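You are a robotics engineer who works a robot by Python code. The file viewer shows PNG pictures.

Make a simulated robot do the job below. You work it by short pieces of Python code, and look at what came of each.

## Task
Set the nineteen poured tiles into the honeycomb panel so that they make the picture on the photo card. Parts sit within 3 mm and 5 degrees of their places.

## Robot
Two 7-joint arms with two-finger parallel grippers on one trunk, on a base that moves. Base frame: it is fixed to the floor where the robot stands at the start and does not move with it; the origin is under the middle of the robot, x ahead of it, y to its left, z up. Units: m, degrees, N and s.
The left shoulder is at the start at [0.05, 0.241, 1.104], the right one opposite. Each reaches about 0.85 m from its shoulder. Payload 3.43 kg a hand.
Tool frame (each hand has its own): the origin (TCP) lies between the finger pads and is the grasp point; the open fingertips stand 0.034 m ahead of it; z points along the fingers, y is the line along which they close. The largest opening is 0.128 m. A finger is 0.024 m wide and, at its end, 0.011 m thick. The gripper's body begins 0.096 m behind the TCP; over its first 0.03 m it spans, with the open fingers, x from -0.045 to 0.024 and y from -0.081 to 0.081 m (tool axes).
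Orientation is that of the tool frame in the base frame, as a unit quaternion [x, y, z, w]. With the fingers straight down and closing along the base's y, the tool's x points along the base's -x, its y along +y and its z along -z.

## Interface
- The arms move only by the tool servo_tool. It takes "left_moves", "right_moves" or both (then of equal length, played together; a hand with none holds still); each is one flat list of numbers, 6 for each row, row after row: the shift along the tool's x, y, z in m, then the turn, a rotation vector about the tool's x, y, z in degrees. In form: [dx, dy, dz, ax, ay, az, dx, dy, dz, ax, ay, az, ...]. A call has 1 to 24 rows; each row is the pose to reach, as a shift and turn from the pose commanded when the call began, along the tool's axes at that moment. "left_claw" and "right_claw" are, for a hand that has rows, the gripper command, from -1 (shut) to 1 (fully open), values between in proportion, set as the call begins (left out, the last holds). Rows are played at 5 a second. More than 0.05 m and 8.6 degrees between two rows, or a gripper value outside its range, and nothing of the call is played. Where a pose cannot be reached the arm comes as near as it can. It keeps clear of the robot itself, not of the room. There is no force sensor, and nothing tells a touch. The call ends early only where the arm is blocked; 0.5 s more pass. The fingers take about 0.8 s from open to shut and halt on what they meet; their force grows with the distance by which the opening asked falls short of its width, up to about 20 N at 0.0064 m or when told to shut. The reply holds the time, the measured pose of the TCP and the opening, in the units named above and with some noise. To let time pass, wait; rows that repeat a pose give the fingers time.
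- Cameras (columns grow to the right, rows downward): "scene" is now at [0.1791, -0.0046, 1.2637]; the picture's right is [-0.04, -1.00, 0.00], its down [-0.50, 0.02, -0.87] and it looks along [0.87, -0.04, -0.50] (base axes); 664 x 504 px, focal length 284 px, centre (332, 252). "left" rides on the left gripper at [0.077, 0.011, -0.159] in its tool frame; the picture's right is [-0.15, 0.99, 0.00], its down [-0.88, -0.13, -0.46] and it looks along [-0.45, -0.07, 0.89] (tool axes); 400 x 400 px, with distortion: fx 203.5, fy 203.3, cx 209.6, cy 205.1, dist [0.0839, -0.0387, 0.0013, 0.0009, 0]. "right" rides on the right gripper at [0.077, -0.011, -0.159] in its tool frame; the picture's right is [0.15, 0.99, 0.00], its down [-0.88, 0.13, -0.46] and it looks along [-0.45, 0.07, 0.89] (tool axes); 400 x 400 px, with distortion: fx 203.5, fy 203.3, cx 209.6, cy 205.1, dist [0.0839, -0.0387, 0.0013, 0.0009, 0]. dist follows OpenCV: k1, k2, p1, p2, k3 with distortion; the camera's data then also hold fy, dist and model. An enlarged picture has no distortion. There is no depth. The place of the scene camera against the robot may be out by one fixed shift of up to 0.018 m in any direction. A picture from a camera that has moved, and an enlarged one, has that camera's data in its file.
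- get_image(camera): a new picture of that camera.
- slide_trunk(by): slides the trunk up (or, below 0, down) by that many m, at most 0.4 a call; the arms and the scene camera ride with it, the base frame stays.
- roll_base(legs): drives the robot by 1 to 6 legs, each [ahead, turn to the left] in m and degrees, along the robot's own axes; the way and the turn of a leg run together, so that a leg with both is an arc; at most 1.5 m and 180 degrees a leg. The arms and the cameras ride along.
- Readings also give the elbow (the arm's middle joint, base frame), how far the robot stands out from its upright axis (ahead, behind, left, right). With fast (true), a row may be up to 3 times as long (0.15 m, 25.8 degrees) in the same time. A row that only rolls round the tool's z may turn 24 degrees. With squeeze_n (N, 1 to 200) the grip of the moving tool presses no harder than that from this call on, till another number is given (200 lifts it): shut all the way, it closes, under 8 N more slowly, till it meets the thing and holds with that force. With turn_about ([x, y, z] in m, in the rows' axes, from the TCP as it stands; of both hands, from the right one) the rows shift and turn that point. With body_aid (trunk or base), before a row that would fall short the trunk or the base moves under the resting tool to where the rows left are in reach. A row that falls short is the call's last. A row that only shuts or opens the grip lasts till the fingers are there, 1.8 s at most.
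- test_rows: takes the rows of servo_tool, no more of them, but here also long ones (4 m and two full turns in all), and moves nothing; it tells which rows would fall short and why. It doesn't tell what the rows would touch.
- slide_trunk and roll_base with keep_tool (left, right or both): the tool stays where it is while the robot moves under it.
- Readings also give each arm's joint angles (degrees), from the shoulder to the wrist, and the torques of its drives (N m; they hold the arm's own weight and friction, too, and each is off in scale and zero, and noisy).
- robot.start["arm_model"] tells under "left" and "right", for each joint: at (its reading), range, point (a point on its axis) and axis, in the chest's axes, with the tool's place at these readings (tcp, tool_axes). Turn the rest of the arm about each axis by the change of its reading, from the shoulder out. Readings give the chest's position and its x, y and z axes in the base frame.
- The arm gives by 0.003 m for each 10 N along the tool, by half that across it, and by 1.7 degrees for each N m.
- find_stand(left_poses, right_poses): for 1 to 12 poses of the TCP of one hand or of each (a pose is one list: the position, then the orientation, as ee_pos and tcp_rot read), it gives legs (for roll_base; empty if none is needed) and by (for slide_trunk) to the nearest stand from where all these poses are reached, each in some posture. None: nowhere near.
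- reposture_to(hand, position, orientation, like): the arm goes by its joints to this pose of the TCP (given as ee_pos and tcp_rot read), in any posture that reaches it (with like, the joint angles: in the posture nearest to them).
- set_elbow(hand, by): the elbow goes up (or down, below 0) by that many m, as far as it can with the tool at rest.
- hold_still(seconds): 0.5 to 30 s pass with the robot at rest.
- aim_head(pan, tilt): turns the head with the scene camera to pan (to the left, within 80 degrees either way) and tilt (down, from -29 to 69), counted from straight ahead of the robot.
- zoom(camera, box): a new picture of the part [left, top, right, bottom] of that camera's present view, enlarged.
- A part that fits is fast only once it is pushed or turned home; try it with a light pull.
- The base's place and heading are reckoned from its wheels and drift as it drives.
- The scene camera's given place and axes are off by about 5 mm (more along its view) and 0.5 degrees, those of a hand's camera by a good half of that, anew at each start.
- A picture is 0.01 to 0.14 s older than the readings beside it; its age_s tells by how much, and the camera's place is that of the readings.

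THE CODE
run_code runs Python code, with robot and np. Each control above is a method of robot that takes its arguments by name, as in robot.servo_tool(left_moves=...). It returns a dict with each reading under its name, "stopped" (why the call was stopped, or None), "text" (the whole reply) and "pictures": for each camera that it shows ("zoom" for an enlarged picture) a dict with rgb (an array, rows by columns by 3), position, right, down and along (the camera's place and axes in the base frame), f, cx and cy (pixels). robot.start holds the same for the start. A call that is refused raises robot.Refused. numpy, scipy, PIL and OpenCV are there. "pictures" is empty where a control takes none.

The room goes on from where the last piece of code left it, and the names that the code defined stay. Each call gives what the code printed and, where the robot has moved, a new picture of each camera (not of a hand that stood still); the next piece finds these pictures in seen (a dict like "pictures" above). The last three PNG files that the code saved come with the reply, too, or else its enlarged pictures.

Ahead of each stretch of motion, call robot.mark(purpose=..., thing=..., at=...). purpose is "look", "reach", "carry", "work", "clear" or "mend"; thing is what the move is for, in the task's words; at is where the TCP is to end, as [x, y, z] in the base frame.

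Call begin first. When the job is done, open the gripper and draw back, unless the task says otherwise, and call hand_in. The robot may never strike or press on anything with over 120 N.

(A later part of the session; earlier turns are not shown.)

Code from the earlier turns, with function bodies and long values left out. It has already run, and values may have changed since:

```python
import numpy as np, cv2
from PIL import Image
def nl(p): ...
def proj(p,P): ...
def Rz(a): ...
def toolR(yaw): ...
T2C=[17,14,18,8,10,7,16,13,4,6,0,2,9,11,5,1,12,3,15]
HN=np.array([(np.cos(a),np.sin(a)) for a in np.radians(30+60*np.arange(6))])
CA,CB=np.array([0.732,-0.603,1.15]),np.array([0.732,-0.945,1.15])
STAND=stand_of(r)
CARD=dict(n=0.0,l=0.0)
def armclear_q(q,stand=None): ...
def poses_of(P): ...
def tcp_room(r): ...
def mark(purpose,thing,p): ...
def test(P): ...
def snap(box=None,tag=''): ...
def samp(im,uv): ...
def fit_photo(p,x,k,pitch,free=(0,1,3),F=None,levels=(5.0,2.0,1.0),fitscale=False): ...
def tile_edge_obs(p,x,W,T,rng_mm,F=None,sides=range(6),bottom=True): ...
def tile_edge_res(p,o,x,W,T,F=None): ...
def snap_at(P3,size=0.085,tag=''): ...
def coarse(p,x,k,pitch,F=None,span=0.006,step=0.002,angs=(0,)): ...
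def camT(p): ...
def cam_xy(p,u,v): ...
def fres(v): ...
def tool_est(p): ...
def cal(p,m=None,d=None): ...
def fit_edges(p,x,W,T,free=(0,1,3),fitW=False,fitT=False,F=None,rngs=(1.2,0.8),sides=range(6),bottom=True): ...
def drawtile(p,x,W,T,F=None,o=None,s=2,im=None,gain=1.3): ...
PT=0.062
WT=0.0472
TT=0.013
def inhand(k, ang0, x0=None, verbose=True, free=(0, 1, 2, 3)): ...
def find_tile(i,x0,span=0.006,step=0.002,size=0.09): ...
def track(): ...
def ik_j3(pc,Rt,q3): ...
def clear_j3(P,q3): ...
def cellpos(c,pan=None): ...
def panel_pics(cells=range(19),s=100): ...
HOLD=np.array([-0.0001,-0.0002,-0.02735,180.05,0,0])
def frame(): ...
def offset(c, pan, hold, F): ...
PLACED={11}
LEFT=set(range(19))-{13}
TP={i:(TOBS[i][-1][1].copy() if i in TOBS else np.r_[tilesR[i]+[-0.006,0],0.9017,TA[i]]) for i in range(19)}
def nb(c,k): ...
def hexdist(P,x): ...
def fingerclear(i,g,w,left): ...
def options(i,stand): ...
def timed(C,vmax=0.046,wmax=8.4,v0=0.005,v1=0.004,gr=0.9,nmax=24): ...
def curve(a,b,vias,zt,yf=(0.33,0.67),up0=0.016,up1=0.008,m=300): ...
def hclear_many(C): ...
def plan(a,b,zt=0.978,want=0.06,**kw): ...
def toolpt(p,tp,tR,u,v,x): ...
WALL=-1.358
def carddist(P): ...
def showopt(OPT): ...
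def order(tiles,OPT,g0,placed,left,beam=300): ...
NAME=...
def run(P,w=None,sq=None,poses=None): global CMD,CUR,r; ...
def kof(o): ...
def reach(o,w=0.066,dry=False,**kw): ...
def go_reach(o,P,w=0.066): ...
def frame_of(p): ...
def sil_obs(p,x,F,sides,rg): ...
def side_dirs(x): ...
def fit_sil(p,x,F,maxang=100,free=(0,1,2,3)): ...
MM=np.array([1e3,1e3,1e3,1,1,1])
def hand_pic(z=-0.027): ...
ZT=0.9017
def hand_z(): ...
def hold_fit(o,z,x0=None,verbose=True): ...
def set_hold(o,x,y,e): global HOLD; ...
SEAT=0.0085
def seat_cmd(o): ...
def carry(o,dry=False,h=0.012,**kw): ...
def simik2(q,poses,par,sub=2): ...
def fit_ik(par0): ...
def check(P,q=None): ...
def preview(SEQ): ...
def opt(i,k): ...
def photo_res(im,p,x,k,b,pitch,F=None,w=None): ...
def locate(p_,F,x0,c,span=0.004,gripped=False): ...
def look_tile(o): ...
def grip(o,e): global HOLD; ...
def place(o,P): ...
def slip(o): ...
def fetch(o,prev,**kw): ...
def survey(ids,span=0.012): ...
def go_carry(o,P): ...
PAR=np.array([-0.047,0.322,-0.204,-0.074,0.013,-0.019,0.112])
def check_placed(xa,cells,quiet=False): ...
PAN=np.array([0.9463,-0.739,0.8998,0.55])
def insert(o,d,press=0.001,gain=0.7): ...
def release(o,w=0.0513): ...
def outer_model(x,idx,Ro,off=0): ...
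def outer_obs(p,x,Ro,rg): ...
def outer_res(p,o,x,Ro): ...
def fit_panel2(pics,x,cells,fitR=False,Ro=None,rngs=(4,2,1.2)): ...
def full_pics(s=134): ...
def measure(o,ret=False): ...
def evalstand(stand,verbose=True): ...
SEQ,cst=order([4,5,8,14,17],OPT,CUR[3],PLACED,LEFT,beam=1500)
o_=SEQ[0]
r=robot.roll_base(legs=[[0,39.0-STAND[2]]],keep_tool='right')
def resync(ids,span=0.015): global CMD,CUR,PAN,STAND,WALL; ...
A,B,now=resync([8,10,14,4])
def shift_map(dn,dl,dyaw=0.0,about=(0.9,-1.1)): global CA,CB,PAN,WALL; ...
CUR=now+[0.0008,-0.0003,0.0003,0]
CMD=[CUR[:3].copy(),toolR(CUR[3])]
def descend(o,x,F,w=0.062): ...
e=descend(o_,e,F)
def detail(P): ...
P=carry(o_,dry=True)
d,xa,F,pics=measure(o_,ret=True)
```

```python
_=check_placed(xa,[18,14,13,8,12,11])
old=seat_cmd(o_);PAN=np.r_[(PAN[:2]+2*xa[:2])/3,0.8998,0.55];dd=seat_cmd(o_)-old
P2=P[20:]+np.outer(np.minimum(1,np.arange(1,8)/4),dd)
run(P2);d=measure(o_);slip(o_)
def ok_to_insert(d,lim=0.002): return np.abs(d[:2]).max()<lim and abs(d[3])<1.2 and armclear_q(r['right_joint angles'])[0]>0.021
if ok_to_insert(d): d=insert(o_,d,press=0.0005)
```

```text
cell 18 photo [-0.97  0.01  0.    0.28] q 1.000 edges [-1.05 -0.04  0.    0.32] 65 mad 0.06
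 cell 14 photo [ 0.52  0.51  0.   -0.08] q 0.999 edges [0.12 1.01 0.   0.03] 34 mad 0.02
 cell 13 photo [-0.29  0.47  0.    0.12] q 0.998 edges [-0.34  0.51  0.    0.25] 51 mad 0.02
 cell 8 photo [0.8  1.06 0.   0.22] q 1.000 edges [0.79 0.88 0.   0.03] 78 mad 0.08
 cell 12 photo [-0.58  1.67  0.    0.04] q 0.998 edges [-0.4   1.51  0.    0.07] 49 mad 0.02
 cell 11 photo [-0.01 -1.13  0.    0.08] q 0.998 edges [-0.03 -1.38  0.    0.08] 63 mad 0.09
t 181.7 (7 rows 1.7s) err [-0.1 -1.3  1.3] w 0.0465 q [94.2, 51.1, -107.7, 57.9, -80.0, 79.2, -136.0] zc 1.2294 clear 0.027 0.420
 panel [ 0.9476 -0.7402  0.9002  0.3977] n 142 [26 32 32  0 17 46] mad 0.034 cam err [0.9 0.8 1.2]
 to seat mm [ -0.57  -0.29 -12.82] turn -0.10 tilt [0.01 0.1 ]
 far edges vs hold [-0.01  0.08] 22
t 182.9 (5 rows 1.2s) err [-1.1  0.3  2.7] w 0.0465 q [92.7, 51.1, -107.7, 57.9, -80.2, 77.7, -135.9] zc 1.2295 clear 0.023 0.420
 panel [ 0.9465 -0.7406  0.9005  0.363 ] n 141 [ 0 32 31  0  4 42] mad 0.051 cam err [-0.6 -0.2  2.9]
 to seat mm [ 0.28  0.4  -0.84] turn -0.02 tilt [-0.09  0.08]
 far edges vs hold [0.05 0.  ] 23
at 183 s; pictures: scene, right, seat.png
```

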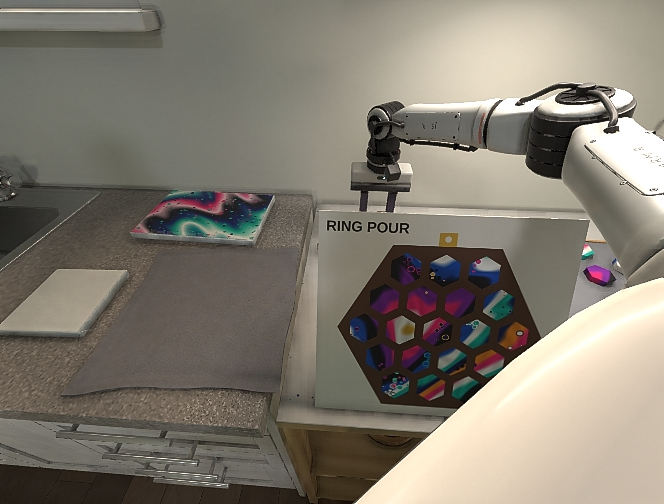

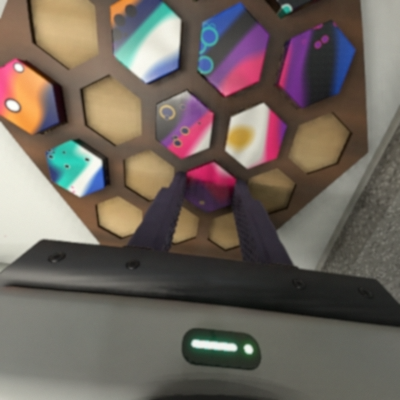

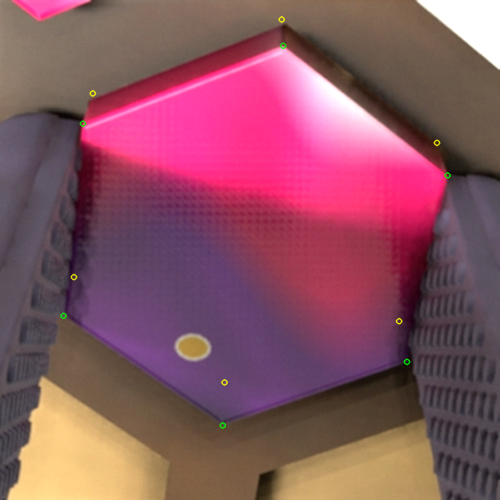

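```python
release(o_)
prev=o_;o_=SEQ[1];P=fetch(o_,prev)
```

```text
t 184.0 (1 rows 1.1s) err [-0.2 -0.4  0.3] w 0.0536 q [92.5, 51.0, -107.6, 57.7, -80.0, 77.7, -136.1] zc 1.2294 clear 0.022 0.420
 far edges vs hold [ 0.59 -0.06] 17
rows 18 hand min 0.107 arm-card min 0.024 end 0.153 elbow-wall 0.160 jm [62. 37. 39. 56. 67. 22. 36.] q end [ 107.  110. -105.   63.  -96.   88. -120.] every row is in reach
t 188.0 (18 rows 4.0s) err [ 0.5 -0.7  0. ] w 0.0624 q [113.0, 110.2, -107.7, 62.2, -98.8, 90.1, -120.1] zc 1.2291 clear 0.149 0.185
  photo [   1.29    0.61  -45.63 -300.19] q 0.999 edges [   1.41    0.67  -45.63 -300.25] n 89 mad 0.05 
t 189.2 (5 rows 1.2s) err [1.  0.9 0.4] w 0.0624 q [113.0, 109.9, -111.7, 61.3, -96.8, 86.6, -119.7] zc 1.229 clear 0.148 0.185
  photo [   1.58   -0.52  -27.82 -299.87] q 0.999 edges [   1.65   -0.45  -27.82 -299.79] n 85 mad 0.04 
t 190.7 (1 rows 1.5s) err [0.9 0.6 0.2] w 0.0463 q [113.0, 109.9, -111.7, 61.3, -96.8, 86.5, -119.7] zc 1.229 clear 0.148 0.185
  photo [   1.62    0.02  -27.82 -299.67] q 0.996 edges [   1.45   -0.07  -27.82 -299.87] n 67 mad 0.08 
 HOLD [   1.62   -0.07  -27.82 -299.9 ]
rows 17 hand min 0.111 arm-card min 0.032 end 0.032 elbow-wall 0.162 jm [57. 37. 36. 60. 65. 21. 52.] q end [  97.   60. -111.   64.  -80.   78.  -79.] every row is in reach
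at 191 s; pictures: scene, right, hold.png
```

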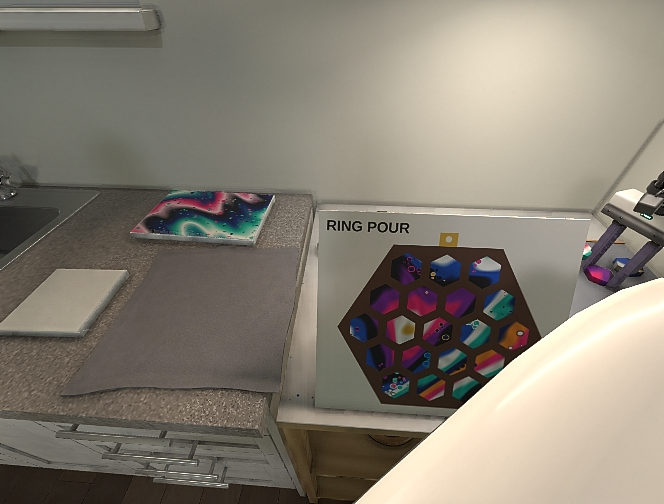

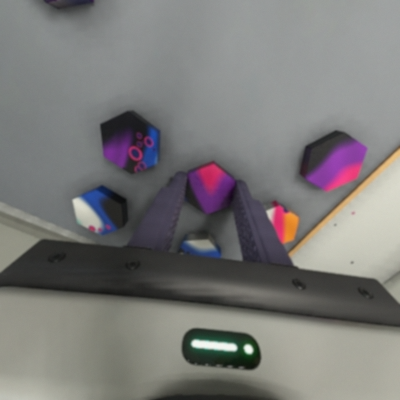

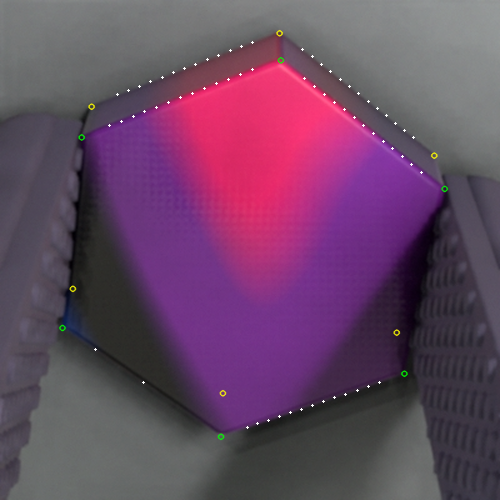

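```python
survey([10,11,17])
go_carry(o_,P);d=measure(o_);slip(o_)
if ok_to_insert(d): d=insert(o_,d,press=0.0005)
```

```text
10 [ 0.8062 -1.1964  0.9017 52.8331] moved [ 1.1 -0.9  0.  -0. ] q 0.997 n 104 mad 0.04
11 [   0.8036   -1.2791    0.9017 -126.4334] moved [ 0.6 -1.5  0.  -0.2] q 1.000 n 91 mad 0.13
17 [  0.9732  -1.1188   0.9017 120.3239] moved [ 1.2 -1.3  0.   0.1] q 1.000 n 104 mad 0.09
t 194.4 (17 rows 3.7s) err [-0.2 -0.4  0.5] w 0.0463 q [97.6, 59.8, -111.6, 63.5, -79.5, 78.3, -79.3] zc 1.2259 clear 0.033 0.373
 panel [ 0.9466 -0.74    0.899   0.3507] n 141 [24 32  0 18 46 32] mad 0.057 cam err [-0.3  0.8 -0.7]
 to seat mm [ -0.45  -0.38 -12.1 ] turn 0.14 tilt [ 0.18 -0.26]
 far edges vs hold [-0.1   0.14] 25
t 195.6 (4 rows 1.2s) err [-0.5  0.3  1.8] w 0.0463 q [96.1, 59.7, -111.6, 63.3, -79.5, 76.9, -80.0] zc 1.2259 clear 0.029 0.374
 panel [ 0.9468 -0.7404  0.9003  0.4485] n 145 [25 31  0  5 42  0] mad 0.063 cam err [-0.2  0.   1.8]
 to seat mm [ 0.02  0.43 -0.7 ] turn -0.38 tilt [ 0.   -0.24]
 far edges vs hold [-0.1   0.15] 24
at 196 s; pictures: scene, right, seat.png
```

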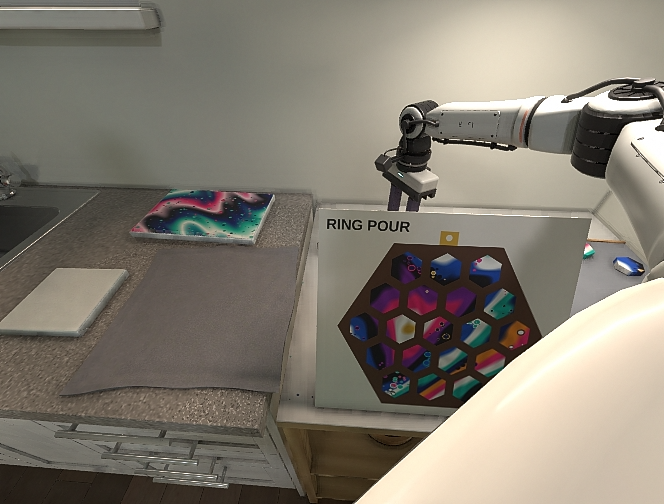

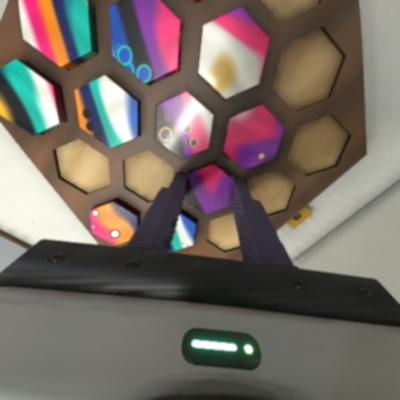

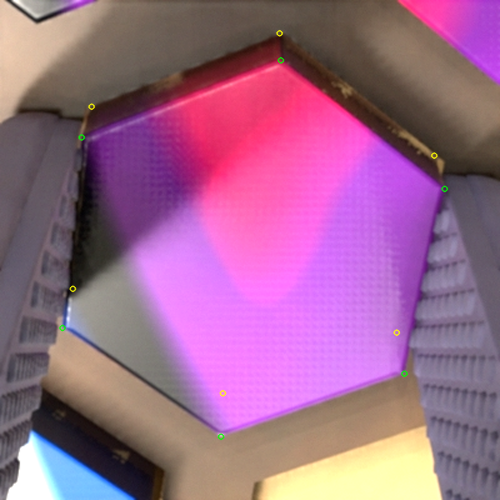

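```python
release(o_);PAN=np.array([0.9466,-0.7402,0.8998,0.42])
prev=o_;o_=SEQ[2];P=fetch(o_,prev)
```

```text
t 196.4 (1 rows 0.8s) err [-0.6  0.3  1.7] w 0.0515 q [96.1, 59.7, -111.6, 63.3, -79.5, 76.9, -79.9] zc 1.2258 clear 0.029 0.374
 far edges vs hold [-0.09  0.13] 24
rows 17 hand min 0.061 arm-card min 0.030 end 0.122 elbow-wall 0.141 jm [60.  4. 35. 29. 61. 14. 86.] q end [ 109.  143. -100.  115. -103.   98.  -86.] every row is in reach
t 200.1 (17 rows 3.7s) err [-0.6 -1.4  1.8] w 0.0624 q [100.5, 141.2, -99.5, 114.9, -98.5, 91.2, -84.3] zc 1.2287 clear 0.122 0.162
  photo [  -0.22    1.74  -47.23 -240.11] q 0.998 edges [  -0.01    1.91  -47.23 -240.11] n 100 mad 0.07 
t 201.5 (5 rows 1.4s) err [0.6 0.  1.5] w 0.0624 q [101.2, 140.7, -102.9, 113.9, -100.1, 88.6, -84.2] zc 1.2248 clear 0.119 0.162
  photo [   0.13   -1.35  -26.86 -240.1 ] q 0.998 edges [   0.39   -1.18  -26.86 -239.95] n 102 mad 0.12 
t 202.9 (1 rows 1.4s) err [-0.8 -0.4  0. ] w 0.0464 q [101.1, 140.8, -102.8, 114.0, -100.1, 88.5, -84.2] zc 1.2248 clear 0.119 0.162
  photo [   0.28   -0.28  -26.86 -239.99] q 0.998 edges [   0.55   -0.16  -26.86 -239.88] n 75 mad 0.08 
 HOLD [   0.39   -0.2   -26.86 -239.9 ]
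rows 20 hand min 0.060 arm-card min 0.026 end 0.026 elbow-wall 0.136 jm [67.  6. 42. 29. 64. 19. 88.] q end [  93.   44. -105.   65.  -83.   80.   -1.] every row is in reach
at 203 s; pictures: scene, right, hold.png
```

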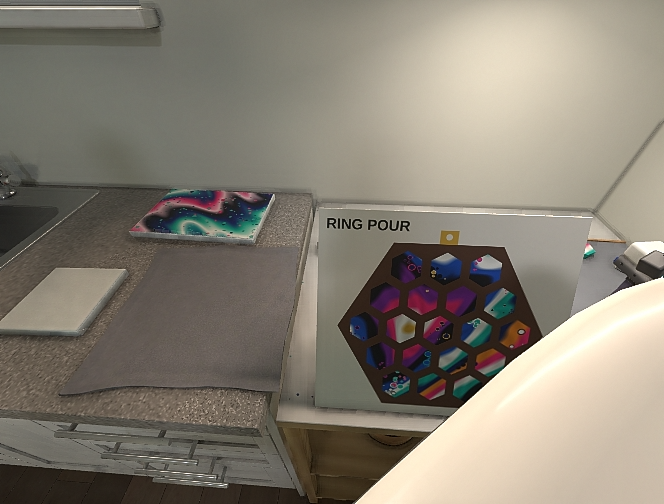

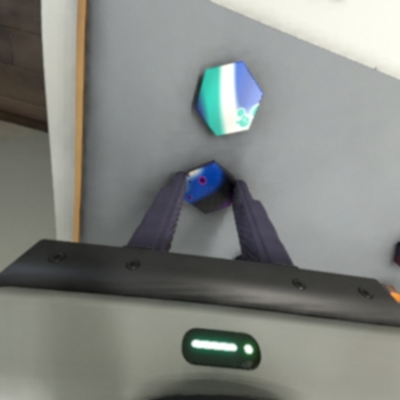

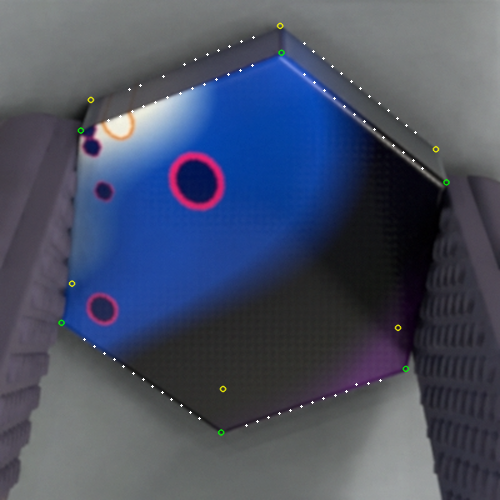

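```python
def settle_elbow(lim=0.024,by=0.03):
    global r
    if armclear_q(r['right_joint angles'])[0]<lim:
        r=robot.set_elbow(hand='right',by=by);print(' elbow raised',r['right_joint angles'],armclear_q(r['right_joint angles']),r['stopped'])
survey([4])
go_carry(o_,P);settle_elbow();d=measure(o_);slip(o_)
if ok_to_insert(d): d=insert(o_,d,press=0.0005)
```

```text
4 [  0.7165  -1.0304   0.9017 -33.3727] moved [ 0.6  1.6  0.  -0. ] q 0.999 n 78 mad 0.06
t 207.3 (20 rows 4.4s) err [-0.2  0.5  0.2] w 0.0464 q [92.7, 43.6, -103.3, 64.8, -83.1, 80.7, -0.8] zc 1.2243 clear 0.025 0.461
 panel [ 0.9467 -0.7406  0.9017  0.52  ] n 76 [30  0  0  0  0  0] mad 0.027 cam err [-0.4  0.7  1.9]
 to seat mm [ -0.78  -0.57 -11.98] turn 0.21 tilt [0.22 0.08]
 far edges vs hold [-0.04 -0.41] 22
t 208.5 (4 rows 1.2s) err [-0.5  0.2  1.2] w 0.0464 q [91.5, 43.7, -103.4, 64.8, -83.5, 79.4, -1.3] zc 1.2243 clear 0.021 0.460
 panel [ 0.947  -0.7401  0.9002  0.4622] n 69 [27  0  0  0  0  0] mad 0.033 cam err [-0.2 -0.1  0.9]
 to seat mm [ 0.05  1.08 -0.02] turn -0.31 tilt [0.26 0.06]
 far edges vs hold [-0.05 -0.43] 21
at 208 s; pictures: scene, right, seat.png
```

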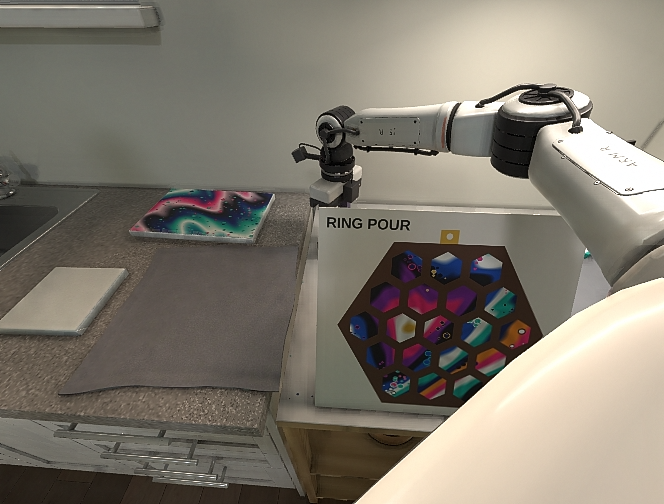

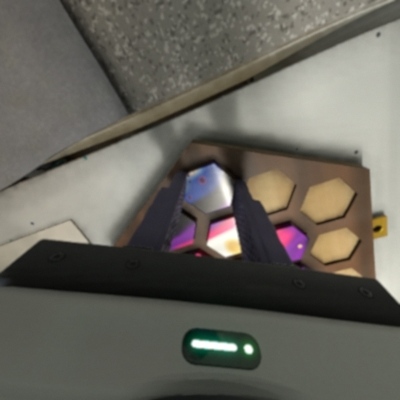

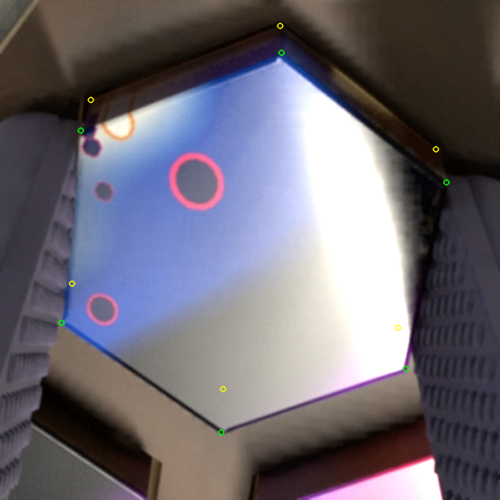

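```python
def occluded(Pw,F,w,held=True):
    # Pw: world points; F: frame at the TCP with z up
    cam=np.array([-0.0768,-0.0108,0.1582]);Q=(Pw-F[0])@F[1];D=Q-cam;occ=np.zeros(len(Q),bool)
    boxes=[((-.014,s_*(w/2-.002),-.034),(.014,s_*(w/2+.013),.0)) for s_ in (1,-1)]+[((-.014,s_*(w/2-.002),-0.002),(.014,s_*(w/2+.019),.1)) for s_ in (1,-1)]+[((-.028,-.07,.094),(.05,.07,.15))]
    if held: boxes.append(((-.028,-.025,-.041),(.028,.025,-.026)))
    for a,b in boxes:
        lo,hi=np.minimum(a,b),np.maximum(a,b);t1,t2=(lo-cam)/D,(hi-cam)/D
        tn,tf=np.minimum(t1,t2).max(1),np.maximum(t1,t2).min(1);occ|=(tn<tf)&(tf>0)&(tn<1)
    return occ
HEXV=np.array([(np.cos(a),np.sin(a)) for a in np.radians(60*np.arange(6))])
def visible_cells(xa,cells,held=True):
    f=cal(snap());F=frame_of(f);out=[]
    for c in cells:
        Pw=cellpos(c,xa)+np.c_[np.vstack([HEXV*0.0245,HN*0.0215,HEXV*0.012]),np.full(18,SEAT)];uv=proj(f,Pw)
        if uv.min()>6 and uv.max()<394 and not occluded(Pw,F,r['right_grip_width'],held).any(): out.append(c)
    return out
TOB=[]   # cell, apparent offset in the panel at SEAT height, view slope, angle
def observe_tiles(xa,held=True,store=True):
    res=check_placed(xa,visible_cells(xa,sorted(PLACED),held),quiet=True);out=[]
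    for c,(x,e,p_) in res.items():
        x0=np.r_[cellpos(c,xa)+[0,0,SEAT],xa[3]];v=(x0[:2]-p_['position'][:2])/(p_['position'][2]-x0[2])
        if np.linalg.norm((x-e)[:2])<0.0006: out.append((c,((x+e)[:2]/2-x0[:2])*1e3,v,(x[3]+e[3])/2-xa[3]))
    if store: TOB.extend(out)
    print(' tiles',' '.join('%d:(%.1f,%.1f,%.1f)'%(c,*d_,a) for c,d_,v,a in out));return out
release(o_)
prev=o_;o_=SEQ[3];P=fetch(o_,prev)
```

```text
t 209.2 (1 rows 0.7s) err [-0.5  0.3  1.1] w 0.0516 q [91.5, 43.7, -103.4, 64.8, -83.5, 79.4, -1.3] zc 1.2243 clear 0.021 0.460
 far edges vs hold [-0.14 -0.41] 21
rows 18 hand min 0.152 arm-card min 0.021 end 0.095 elbow-wall 0.207 jm [ 68.  54.  39.  48.  74.  27. 109.] q end [  98.   91. -108.   50.  -83.   82.  -63.] every row is in reach
t 213.2 (18 rows 4.0s) err [ 0.4 -0.6  0.2] w 0.0622 q [91.3, 90.1, -101.5, 48.7, -83.2, 82.7, -63.2] zc 1.2257 clear 0.092 0.237
  photo [   0.22   -0.83  -45.78 -119.74] q 0.999 edges [  -0.03   -0.8   -45.78 -120.06] n 94 mad 0.03 
t 214.5 (5 rows 1.3s) err [0.2 0.2 0.5] w 0.0622 q [88.6, 89.7, -103.4, 48.5, -80.0, 79.3, -63.4] zc 1.2257 clear 0.090 0.238
  photo [   0.56    0.53  -27.51 -119.37] q 0.999 edges [   0.04    0.52  -27.51 -120.02] n 98 mad 0.04 
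t 215.6 (1 rows 1.1s) err [0.2 0.2 0.5] w 0.0465 q [88.6, 89.7, -103.4, 48.6, -80.0, 79.3, -63.4] zc 1.2257 clear 0.090 0.238
  photo [   0.84   -0.02  -27.51 -118.84] q 0.999 edges [   0.15    0.01  -27.51 -120.01] n 78 mad 0.06 DISAGREE
 HOLD [   0.15   -0.02  -27.51 -119.9 ]
rows 21 hand min 0.186 arm-card min 0.018 end 0.018 elbow-wall 0.210 jm [73. 55. 44. 47. 75. 27. 66.] q end [  91.   41. -102.   49.  -82.   81.  106.] every row is in reach
at 216 s; pictures: scene, right, hold.png
```

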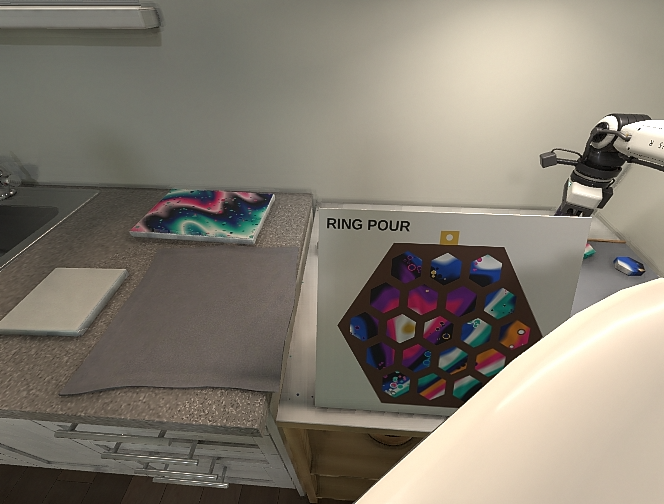

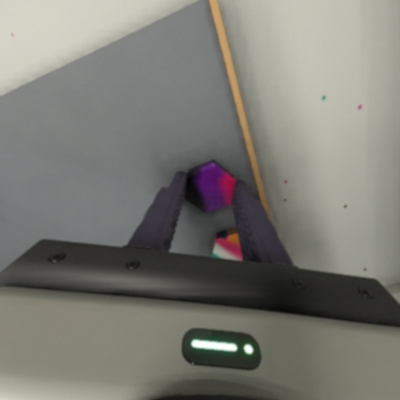

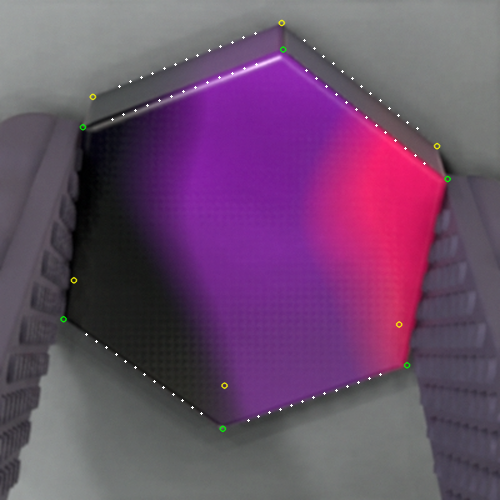

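```python
P=carry(o_,dry=True,h=0.024,up1=0.004);detail(P[-12:])
go_carry(o_,P);settle_elbow(lim=0.035,by=0.03);d,xa,F,pics=measure(o_,ret=True);slip(o_);observe_tiles(xa)
```

```text
rows 20 hand min 0.186 arm-card min 0.022 end 0.022 elbow-wall 0.210 jm [73. 55. 44. 48. 75. 27. 66.] q end [  92.   42. -102.   50.  -82.   83.  106.] every row is in reach
[[   0.984   -0.915    0.982 -170.857    0.207    0.06    95.939   82.431  -98.573]
 [   0.985   -0.882    0.982 -179.194    0.209    0.052   95.439   77.52   -98.685]
 [   0.987   -0.849    0.982 -187.481    0.211    0.043   95.302   73.624  -98.93 ]
 [   0.99    -0.817    0.982 -195.819    0.212    0.034   95.136   69.439  -99.16 ]
 [   0.992   -0.785    0.982 -204.156    0.213    0.029   94.941   64.96   -99.38 ]
 [   0.994   -0.752    0.982 -212.493    0.208    0.029   94.709   60.188  -99.594]
 [   0.996   -0.72     0.981 -220.83     0.205    0.029   94.36    55.101  -99.817]
 [   0.998   -0.688    0.979 -229.167    0.203    0.028   93.792   49.648 -100.055]
 [   1.      -0.663    0.975 -235.573    0.203    0.026   93.063   45.107 -100.309]
 [   1.001   -0.651    0.97  -238.768    0.204    0.024   92.4     42.647 -100.573]
 [   1.001   -0.647    0.964 -239.68     0.205    0.022   91.812   41.851 -100.851]
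 [   1.001   -0.647    0.96  -239.68     0.206    0.021   91.51    41.775 -101.118]]
t 219.9 (20 rows 4.3s) err [ 1.  -0.2 -0.3] w 0.0465 q [88.9, 41.6, -94.9, 49.0, -87.0, 85.4, 106.0] zc 1.2257 clear 0.014 0.472
 elbow raised [97.6, 39.8, -115.6, 48.9, -71.7, 78.6, 104.6] (np.float64(0.03925522010476642), np.float64(0.47910537615375565)) None
 panel [ 0.9468 -0.7388  0.8992  0.3893] n 83 [ 5 23 29 22  0  0] mad 0.037 cam err [-0.2  2.3 -1.1]
 to seat mm [ -0.69  -0.42 -23.44] turn -0.08 tilt [0.04 0.04]
 far edges vs hold [-0.34  0.79] 25
 tiles 4:(-1.0,-0.6,0.8) 9:(-0.7,0.3,-0.1) 13:(-1.5,-0.0,0.2) 16:(-1.5,1.0,-0.1)
at 221 s; pictures: scene, right, 963_zoom.png, 965_zoom.png, 967_zoom.png
```

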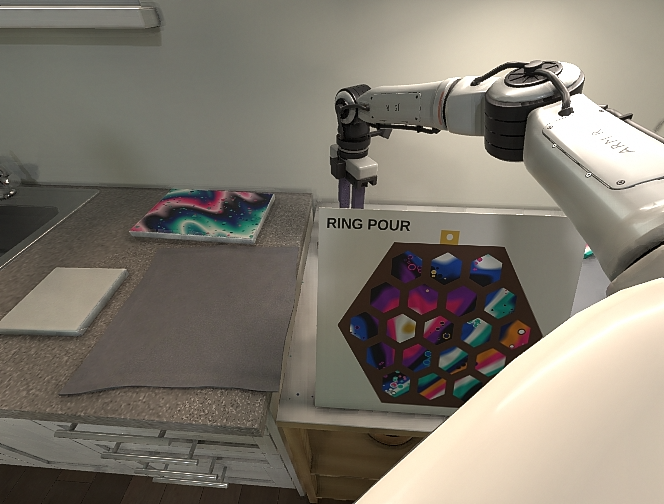

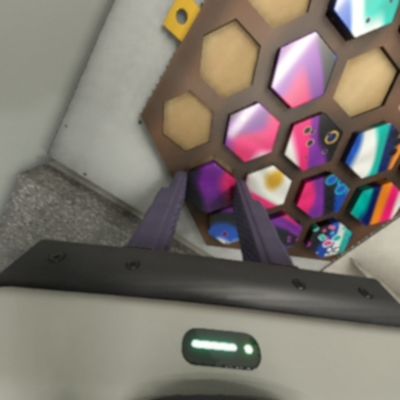

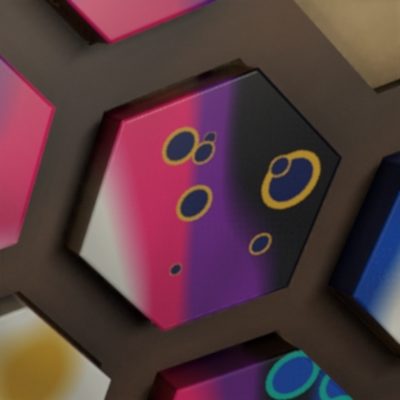

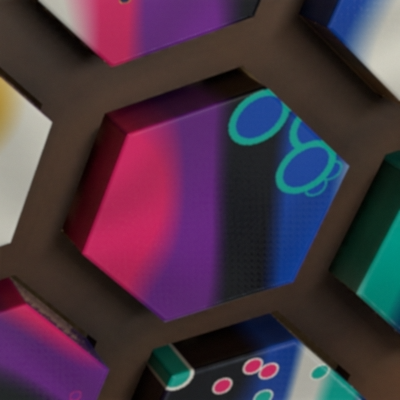

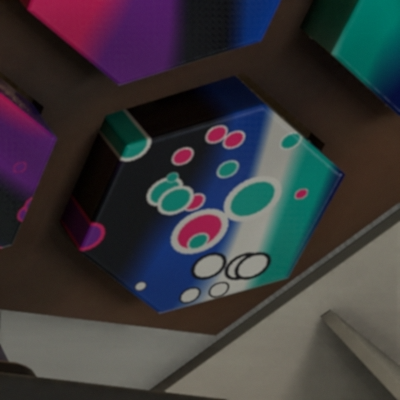

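```python
ZT=0.9026;SEAT=0.010;TOB.clear()
for i in TP: TP[i][2]=ZT
HOLD[2]+=0.0009;HOLD[0]-=0.00037
p_,F=slip(o_);Image.fromarray(drawtile(p_,HOLD,WT,TT,F,gain=2.0,s=1.5)).save('hold.png')
d,xa,F,pics=measure(o_,ret=True);observe_tiles(xa)
def descend(o,x,F,w=0.062):
    d=F[1]@np.array([x[0],x[1],x[2]+0.0263]);da=(x[3]+60*o['k']+180)%360-180
    assert np.abs(d[:2]).max()<0.012 and abs(da)<6
    tg=CUR+np.r_[d,da];h=-d[2]
    hs=[x_ for x_ in (0.036,0.024,0.0152,0.0104,0.0057,0.002) if x_<h-0.002]+[0]
    P=np.array([tg+[0,0,x_,0] for x_ in hs]);P[0,[0,1,3]]=(CUR+0.6*(tg-CUR))[[0,1,3]]
    mark('reach',NAME[o['i']],tg);run(P,w=w if r['right_grip_width']<w-0.003 else None)
    p_,F=hand_pic();x,e,ob,dd=locate(p_,F,np.array([0,0,ZT-hand_z(),-60*o['k'],0,0]),T2C[o['i']],span=0.003)
    assert np.abs(e[:2]).max()<0.004 and -0.0285<e[2]<-0.024
    return e
```

```text
far edges vs hold [-0.47  0.73] 26
 panel [ 0.9468 -0.7388  0.8992  0.3919] n 80 [ 3 24 29 22  0  0] mad 0.041 cam err [-0.2  2.3 -1.1]
 to seat mm [ -0.9   -0.09 -24.36] turn -0.08 tilt [0.04 0.04]
 tiles 4:(-0.6,-0.7,0.9) 9:(0.0,0.6,-0.0) 13:(-0.4,0.1,0.2) 16:(-0.0,0.8,0.1)
at 221 s; pictures: hold.png
```

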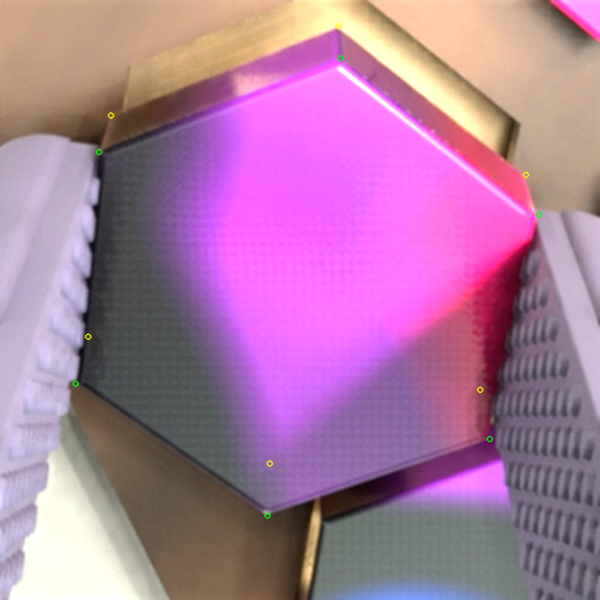

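```python
def insert(o,d,press=0.001,gain=0.7):
    dxy=d[:2]-(1-gain)*np.clip(d[:2],-0.001,0.001)
    a=CUR+[dxy[0],dxy[1],0,d[3]];h=-d[2]
    hs=[x_ for x_ in (0.019,0.0135,0.0095,0.0065,0.004,0.0015) if x_<h-0.0015]+[-press]
    P=np.array([a+[0,0,x_-h,0] for x_ in hs])
    mark('carry',NAME[o['i']],P[-1]);run(P);d,xa,F,pics=measure(o,ret=True);p_,F=slip(o)
    Image.fromarray(drawtile(p_,HOLD,WT,TT,F,gain=1.8,s=1.25)).save('seat.png');return d
d=insert(o_,d,press=0.0008)
```

```text
t 222.5 (7 rows 1.6s) err [-0.  -0.6  1.5] w 0.0465 q [95.1, 39.8, -115.4, 49.1, -72.2, 76.1, 104.8] zc 1.2267 clear 0.030 0.480
 panel [ 0.9464 -0.7417  0.9017  0.6077] n 73 [17 19  0 16  0  0] mad 0.273 cam err [-1.4 -0.9  2.1]
 to seat mm [0.11 0.41 0.04] turn 0.15 tilt [-0.05  0.01]
 far edges vs hold [-0.46  0.74] 26
at 223 s; pictures: scene, right, seat.png
```

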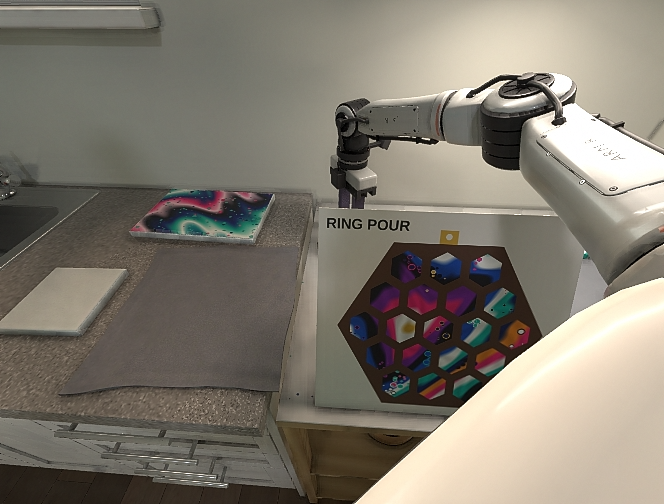

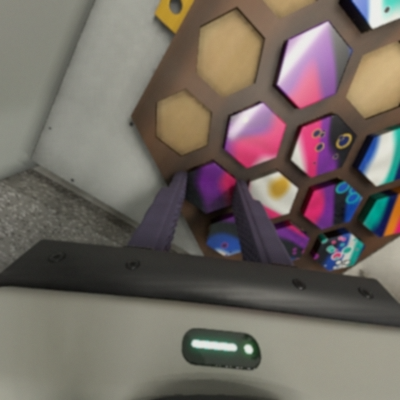

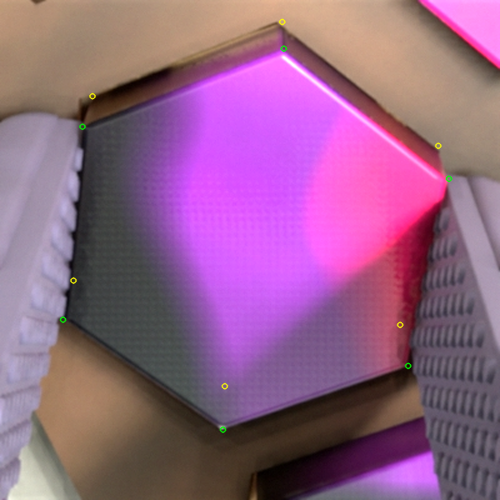

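```python
import inspect
release(o_)
print(PLACED, LEFT)
print(SEQ[4])
```

```text
t 224.0 (1 rows 1.5s) err [-0.1  0.3  0.3] w 0.0517 q [94.8, 39.7, -115.3, 48.6, -71.9, 76.2, 104.4] zc 1.2266 clear 0.029 0.480
 far edges vs hold [-0.58  0.34] 13
{3, 4, 5, 6, 7, 8, 9, 11, 12, 13, 14, 16, 17, 18} {4, 10, 11, 15, 18}
{'i': 4, 'k': 2, 'ja': np.float64(122.06104311178967), 'jb': np.float64(107.76458757842795), 'ca': np.float64(0.036876509161852575), 'cb': np.float64(0.13071926397932698), 'ga': np.float64(-273.36075497018965), 'gb': np.float64(-239.45), 'nn': 1, 'fc': 0.05}
at 224 s; pictures: scene, right, 1003_zoom.png
```

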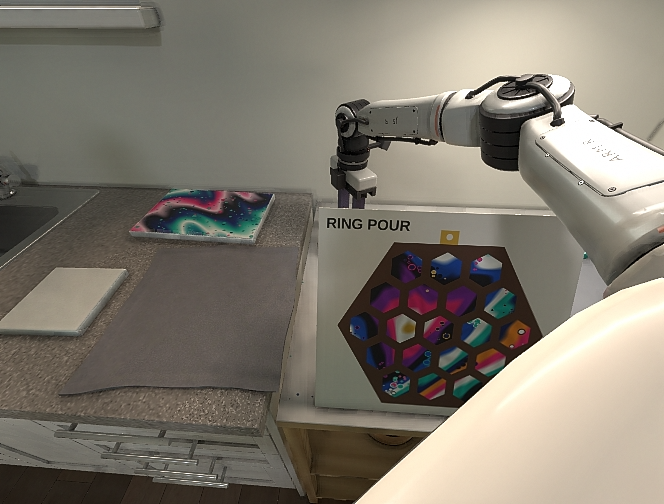

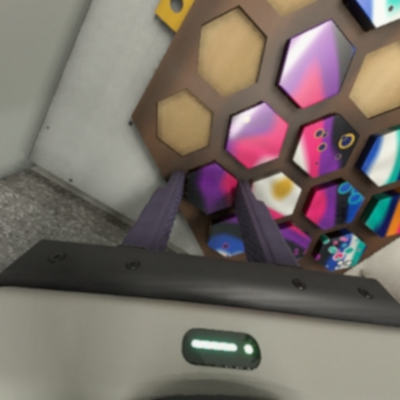

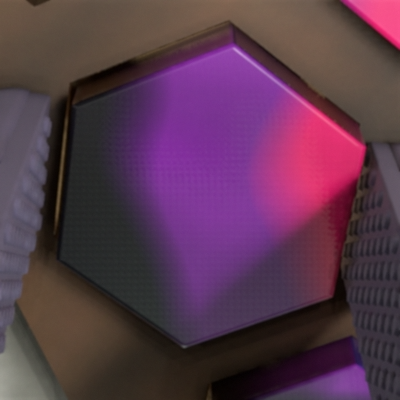

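```python
prev=o_; o_=SEQ[4]
P=reach(o_,dry=True)
print(P.round(4))
```

```text
rows 18 hand min 0.038 arm-card min 0.031 end 0.047 elbow-wall 0.148 jm [52.  6. 28. 16. 58.  8. 52.] q end [ 118.  141. -106.  127. -106.  104.  120.] every row is in reach
[[   1.0002   -0.6475    0.9396 -239.7559]
 [   1.0002   -0.6475    0.9491 -239.7559]
 [   0.9968   -0.6572    0.9632 -240.117 ]
 [   0.9854   -0.6899    0.9725 -241.3282]
 [   0.9705   -0.7325    0.9767 -242.911 ]
 [   0.9556   -0.7754    0.9779 -244.5005]
 [   0.9402   -0.8181    0.978  -246.1501]
 [   0.9231   -0.8601    0.978  -248.0488]
 [   0.9038   -0.9012    0.978  -250.2791]
 [   0.8814   -0.9406    0.978  -252.9521]
 [   0.8549   -0.9775    0.978  -256.2426]
 [   0.8233   -1.0099    0.978  -260.2783]
 [   0.786    -1.0355    0.978  -264.9708]
 [   0.745    -1.0379    0.9777 -269.9574]
 [   0.7225   -1.032     0.9704 -272.6436]
 [   0.7166   -1.0304    0.959  -273.3518]
 [   0.7165   -1.0304    0.9518 -273.3727]
 [   0.7165   -1.0304    0.948  -273.3727]]
at 224 s; pictures: scene
```

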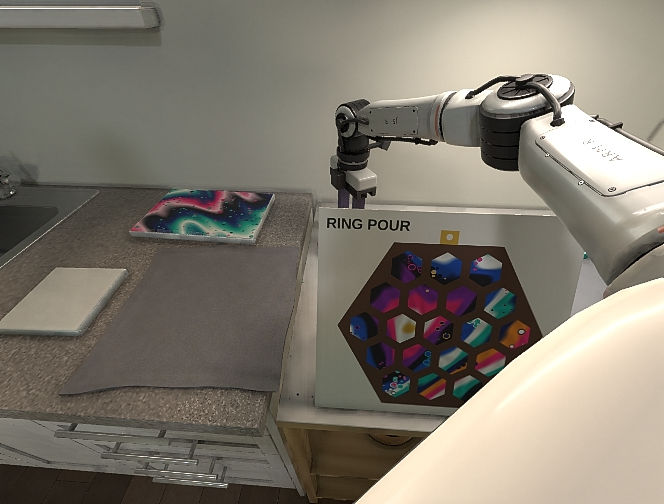

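```python
free=not (nb(T2C[prev['i']],prev['k'])&sum(1<<c for c in PLACED))
print(free)
go_reach(o_,P,w=0.062 if free else None)
e,F,p_,ob=look_tile(o_)
print(e*MM)
Image.fromarray(drawtile(p_,e,WT,TT,F,ob,s=1.25)).save('look.png')
```

```text
False
t 228.1 (18 rows 4.1s) err [-0.1 -0.3  1.8] w 0.0517 q [99.6, 137.4, -101.2, 127.3, -98.3, 90.8, 122.9] zc 1.2269 clear 0.049 0.159
  photo [  -0.64   -1.53  -46.27 -120.01] q 0.998 edges [  -0.63   -1.6   -46.27 -119.85] n 99 mad 0.19 
[  -0.6315   -1.6041  -46.2687 -119.852     0.        0.    ]
at 228 s; pictures: scene, right, look.png
```

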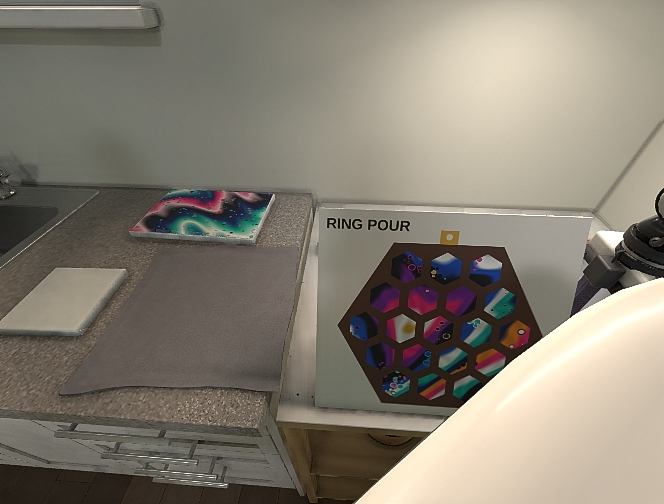

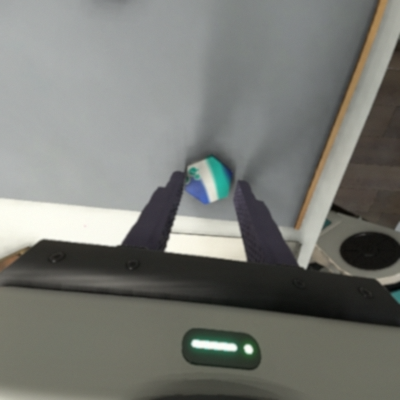

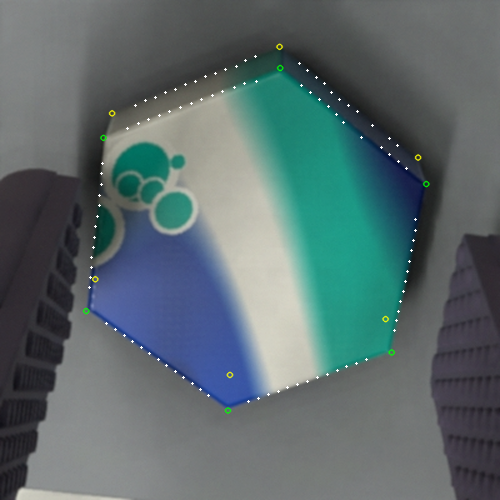

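```python
e=descend(o_,e,F);grip(o_,e)
P=carry(o_,dry=True)
detail(P)
```

```text
t 229.5 (5 rows 1.4s) err [0.9 0.2 1.1] w 0.0617 q [101.2, 137.1, -106.4, 126.1, -101.6, 88.0, 122.7] zc 1.228 clear 0.042 0.160
  photo [  -0.77    0.78  -25.98 -120.22] q 0.999 edges [  -0.82    0.68  -25.98 -119.98] n 98 mad 0.11 
t 230.6 (1 rows 1.1s) err [0.9 0.2 1.1] w 0.0464 q [101.2, 137.1, -106.4, 126.1, -101.6, 88.0, 122.7] zc 1.2279 clear 0.042 0.160
  photo [  -0.75   -0.1   -25.98 -119.78] q 0.997 edges [  -0.83   -0.21  -25.98 -119.54] n 72 mad 0.14 
 HOLD [  -0.82   -0.2   -25.98 -119.9 ]
rows 15 hand min 0.036 arm-card min 0.037 end 0.037 elbow-wall 0.137 jm [65.  9. 40. 17. 63. 18. 50.] q end [  97.   73. -107.   83.  -87.   80.  108.] every row is in reach
[[   0.718   -1.031    0.933 -273.225    0.036    0.044  101.69   137.732 -105.619]
 [   0.718   -1.031    0.942 -273.225    0.037    0.046  102.176  137.86  -103.85 ]
 [   0.72    -1.032    0.959 -272.971    0.039    0.053  102.637  137.387 -100.398]
 [   0.744   -1.036    0.98  -270.517    0.046    0.068  103.299  132.915  -96.604]
 [   0.788   -1.036    0.982 -265.663    0.065    0.079  103.903  125.059  -97.691]
 [   0.825   -1.012    0.982 -260.484    0.062    0.073  104.43   116.762  -99.747]
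 [   0.853   -0.978    0.982 -255.821    0.062    0.063  104.603  108.896 -101.753]
 [   0.878   -0.941    0.982 -251.652    0.081    0.056  104.364  101.075 -103.427]
 [   0.9     -0.903    0.982 -247.925    0.102    0.05   103.748   93.264 -104.657]
 [   0.919   -0.863    0.982 -244.574    0.121    0.048  102.83    85.458 -105.442]
 [   0.936   -0.827    0.978 -241.654    0.139    0.046  101.409   78.319 -106.035]
 [   0.945   -0.807    0.969 -240.102    0.15     0.043   99.876   74.379 -106.507]
 [   0.948   -0.802    0.958 -239.681    0.155    0.04    98.527   73.159 -106.968]
 [   0.948   -0.802    0.952 -239.68     0.157    0.038   97.774   73.013 -107.274]
 [   0.948   -0.802    0.948 -239.68     0.158    0.037   97.376   72.925 -107.461]]
at 231 s; pictures: scene, right, hold.png
```

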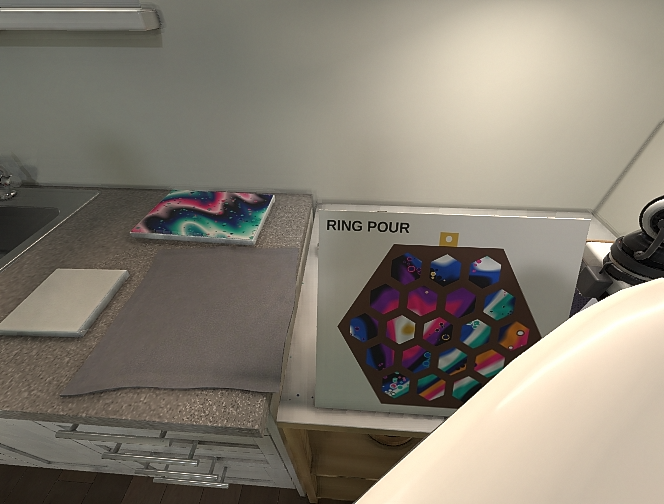

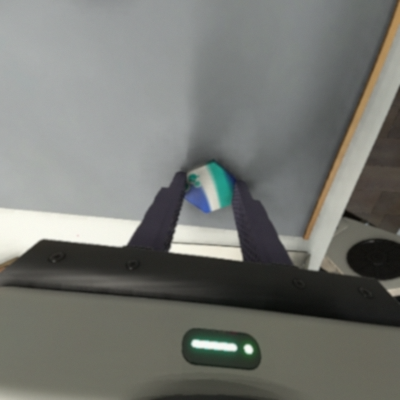

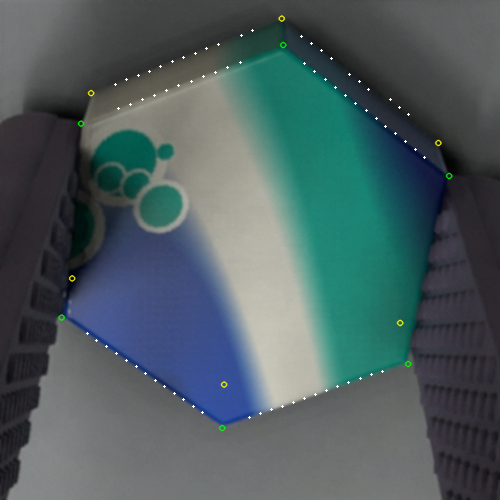

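```python
go_carry(o_,P)
d,xa,F,pics=measure(o_,ret=True)
slip(o_)
print(observe_tiles(xa))
print(ok_to_insert(d))
```

```text
t 233.9 (15 rows 3.3s) err [1.4 0.5 1.4] w 0.0464 q [94.3, 72.8, -103.2, 82.7, -87.2, 81.3, 108.0] zc 1.2254 clear 0.035 0.310
 panel [ 0.9464 -0.7404  0.8994  0.5686] n 99 [40 15  0 11 47 46] mad 0.030 cam err [ 0.5  1.1 -0.4]
 to seat mm [ -1.61  -0.86 -13.47] turn -0.04 tilt [ 0.36 -0.18]
 far edges vs hold [-0.14  0.05] 26
 tiles 11:(-0.1,-0.2,0.0)
[(11, array([-0.1455, -0.2115]), array([-0.2546, -0.0113]), np.float64(0.013761177729226248))]
True
at 234 s; pictures: scene, right, 1034_zoom.png, 1037_zoom.png, 1039_zoom.png
```

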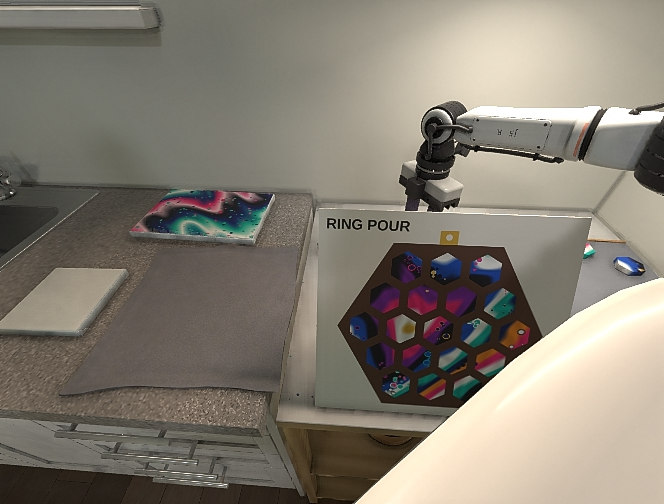

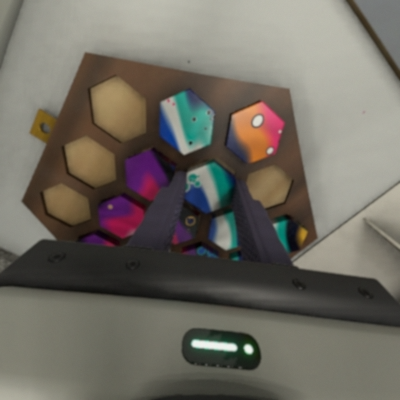

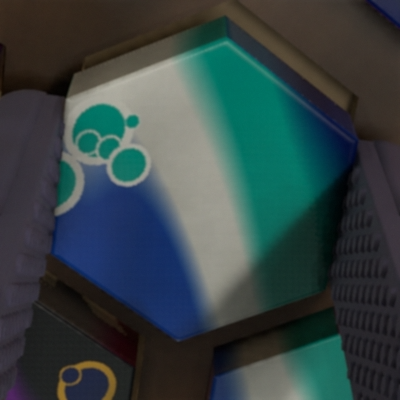

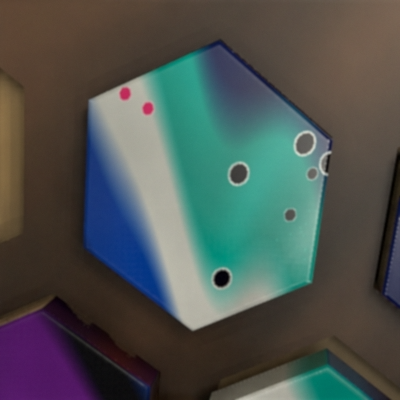

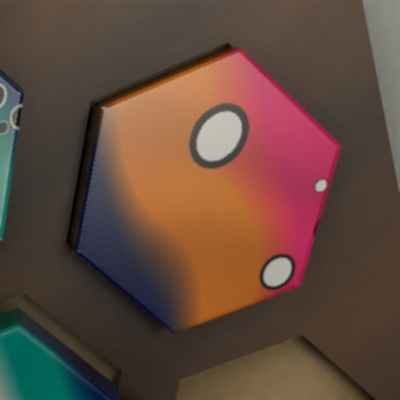

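```python
d=insert(o_,d,press=0.0008,gain=0.7)
```

```text
t 235.2 (5 rows 1.3s) err [0.7 1.5 3.3] w 0.0464 q [92.9, 72.7, -103.5, 82.7, -87.5, 79.6, 108.2] zc 1.2255 clear 0.031 0.310
 panel [ 0.946  -0.7405  0.9003  0.5198] n 103 [39 12  0 11 47 46] mad 0.030 cam err [-0.1  1.2  3. ]
 to seat mm [-0.12 -0.45 -1.76] turn 0.01 tilt [ 0.18 -0.13]
 far edges vs hold [-0.13  0.06] 26
at 235 s; pictures: scene, right, seat.png
```

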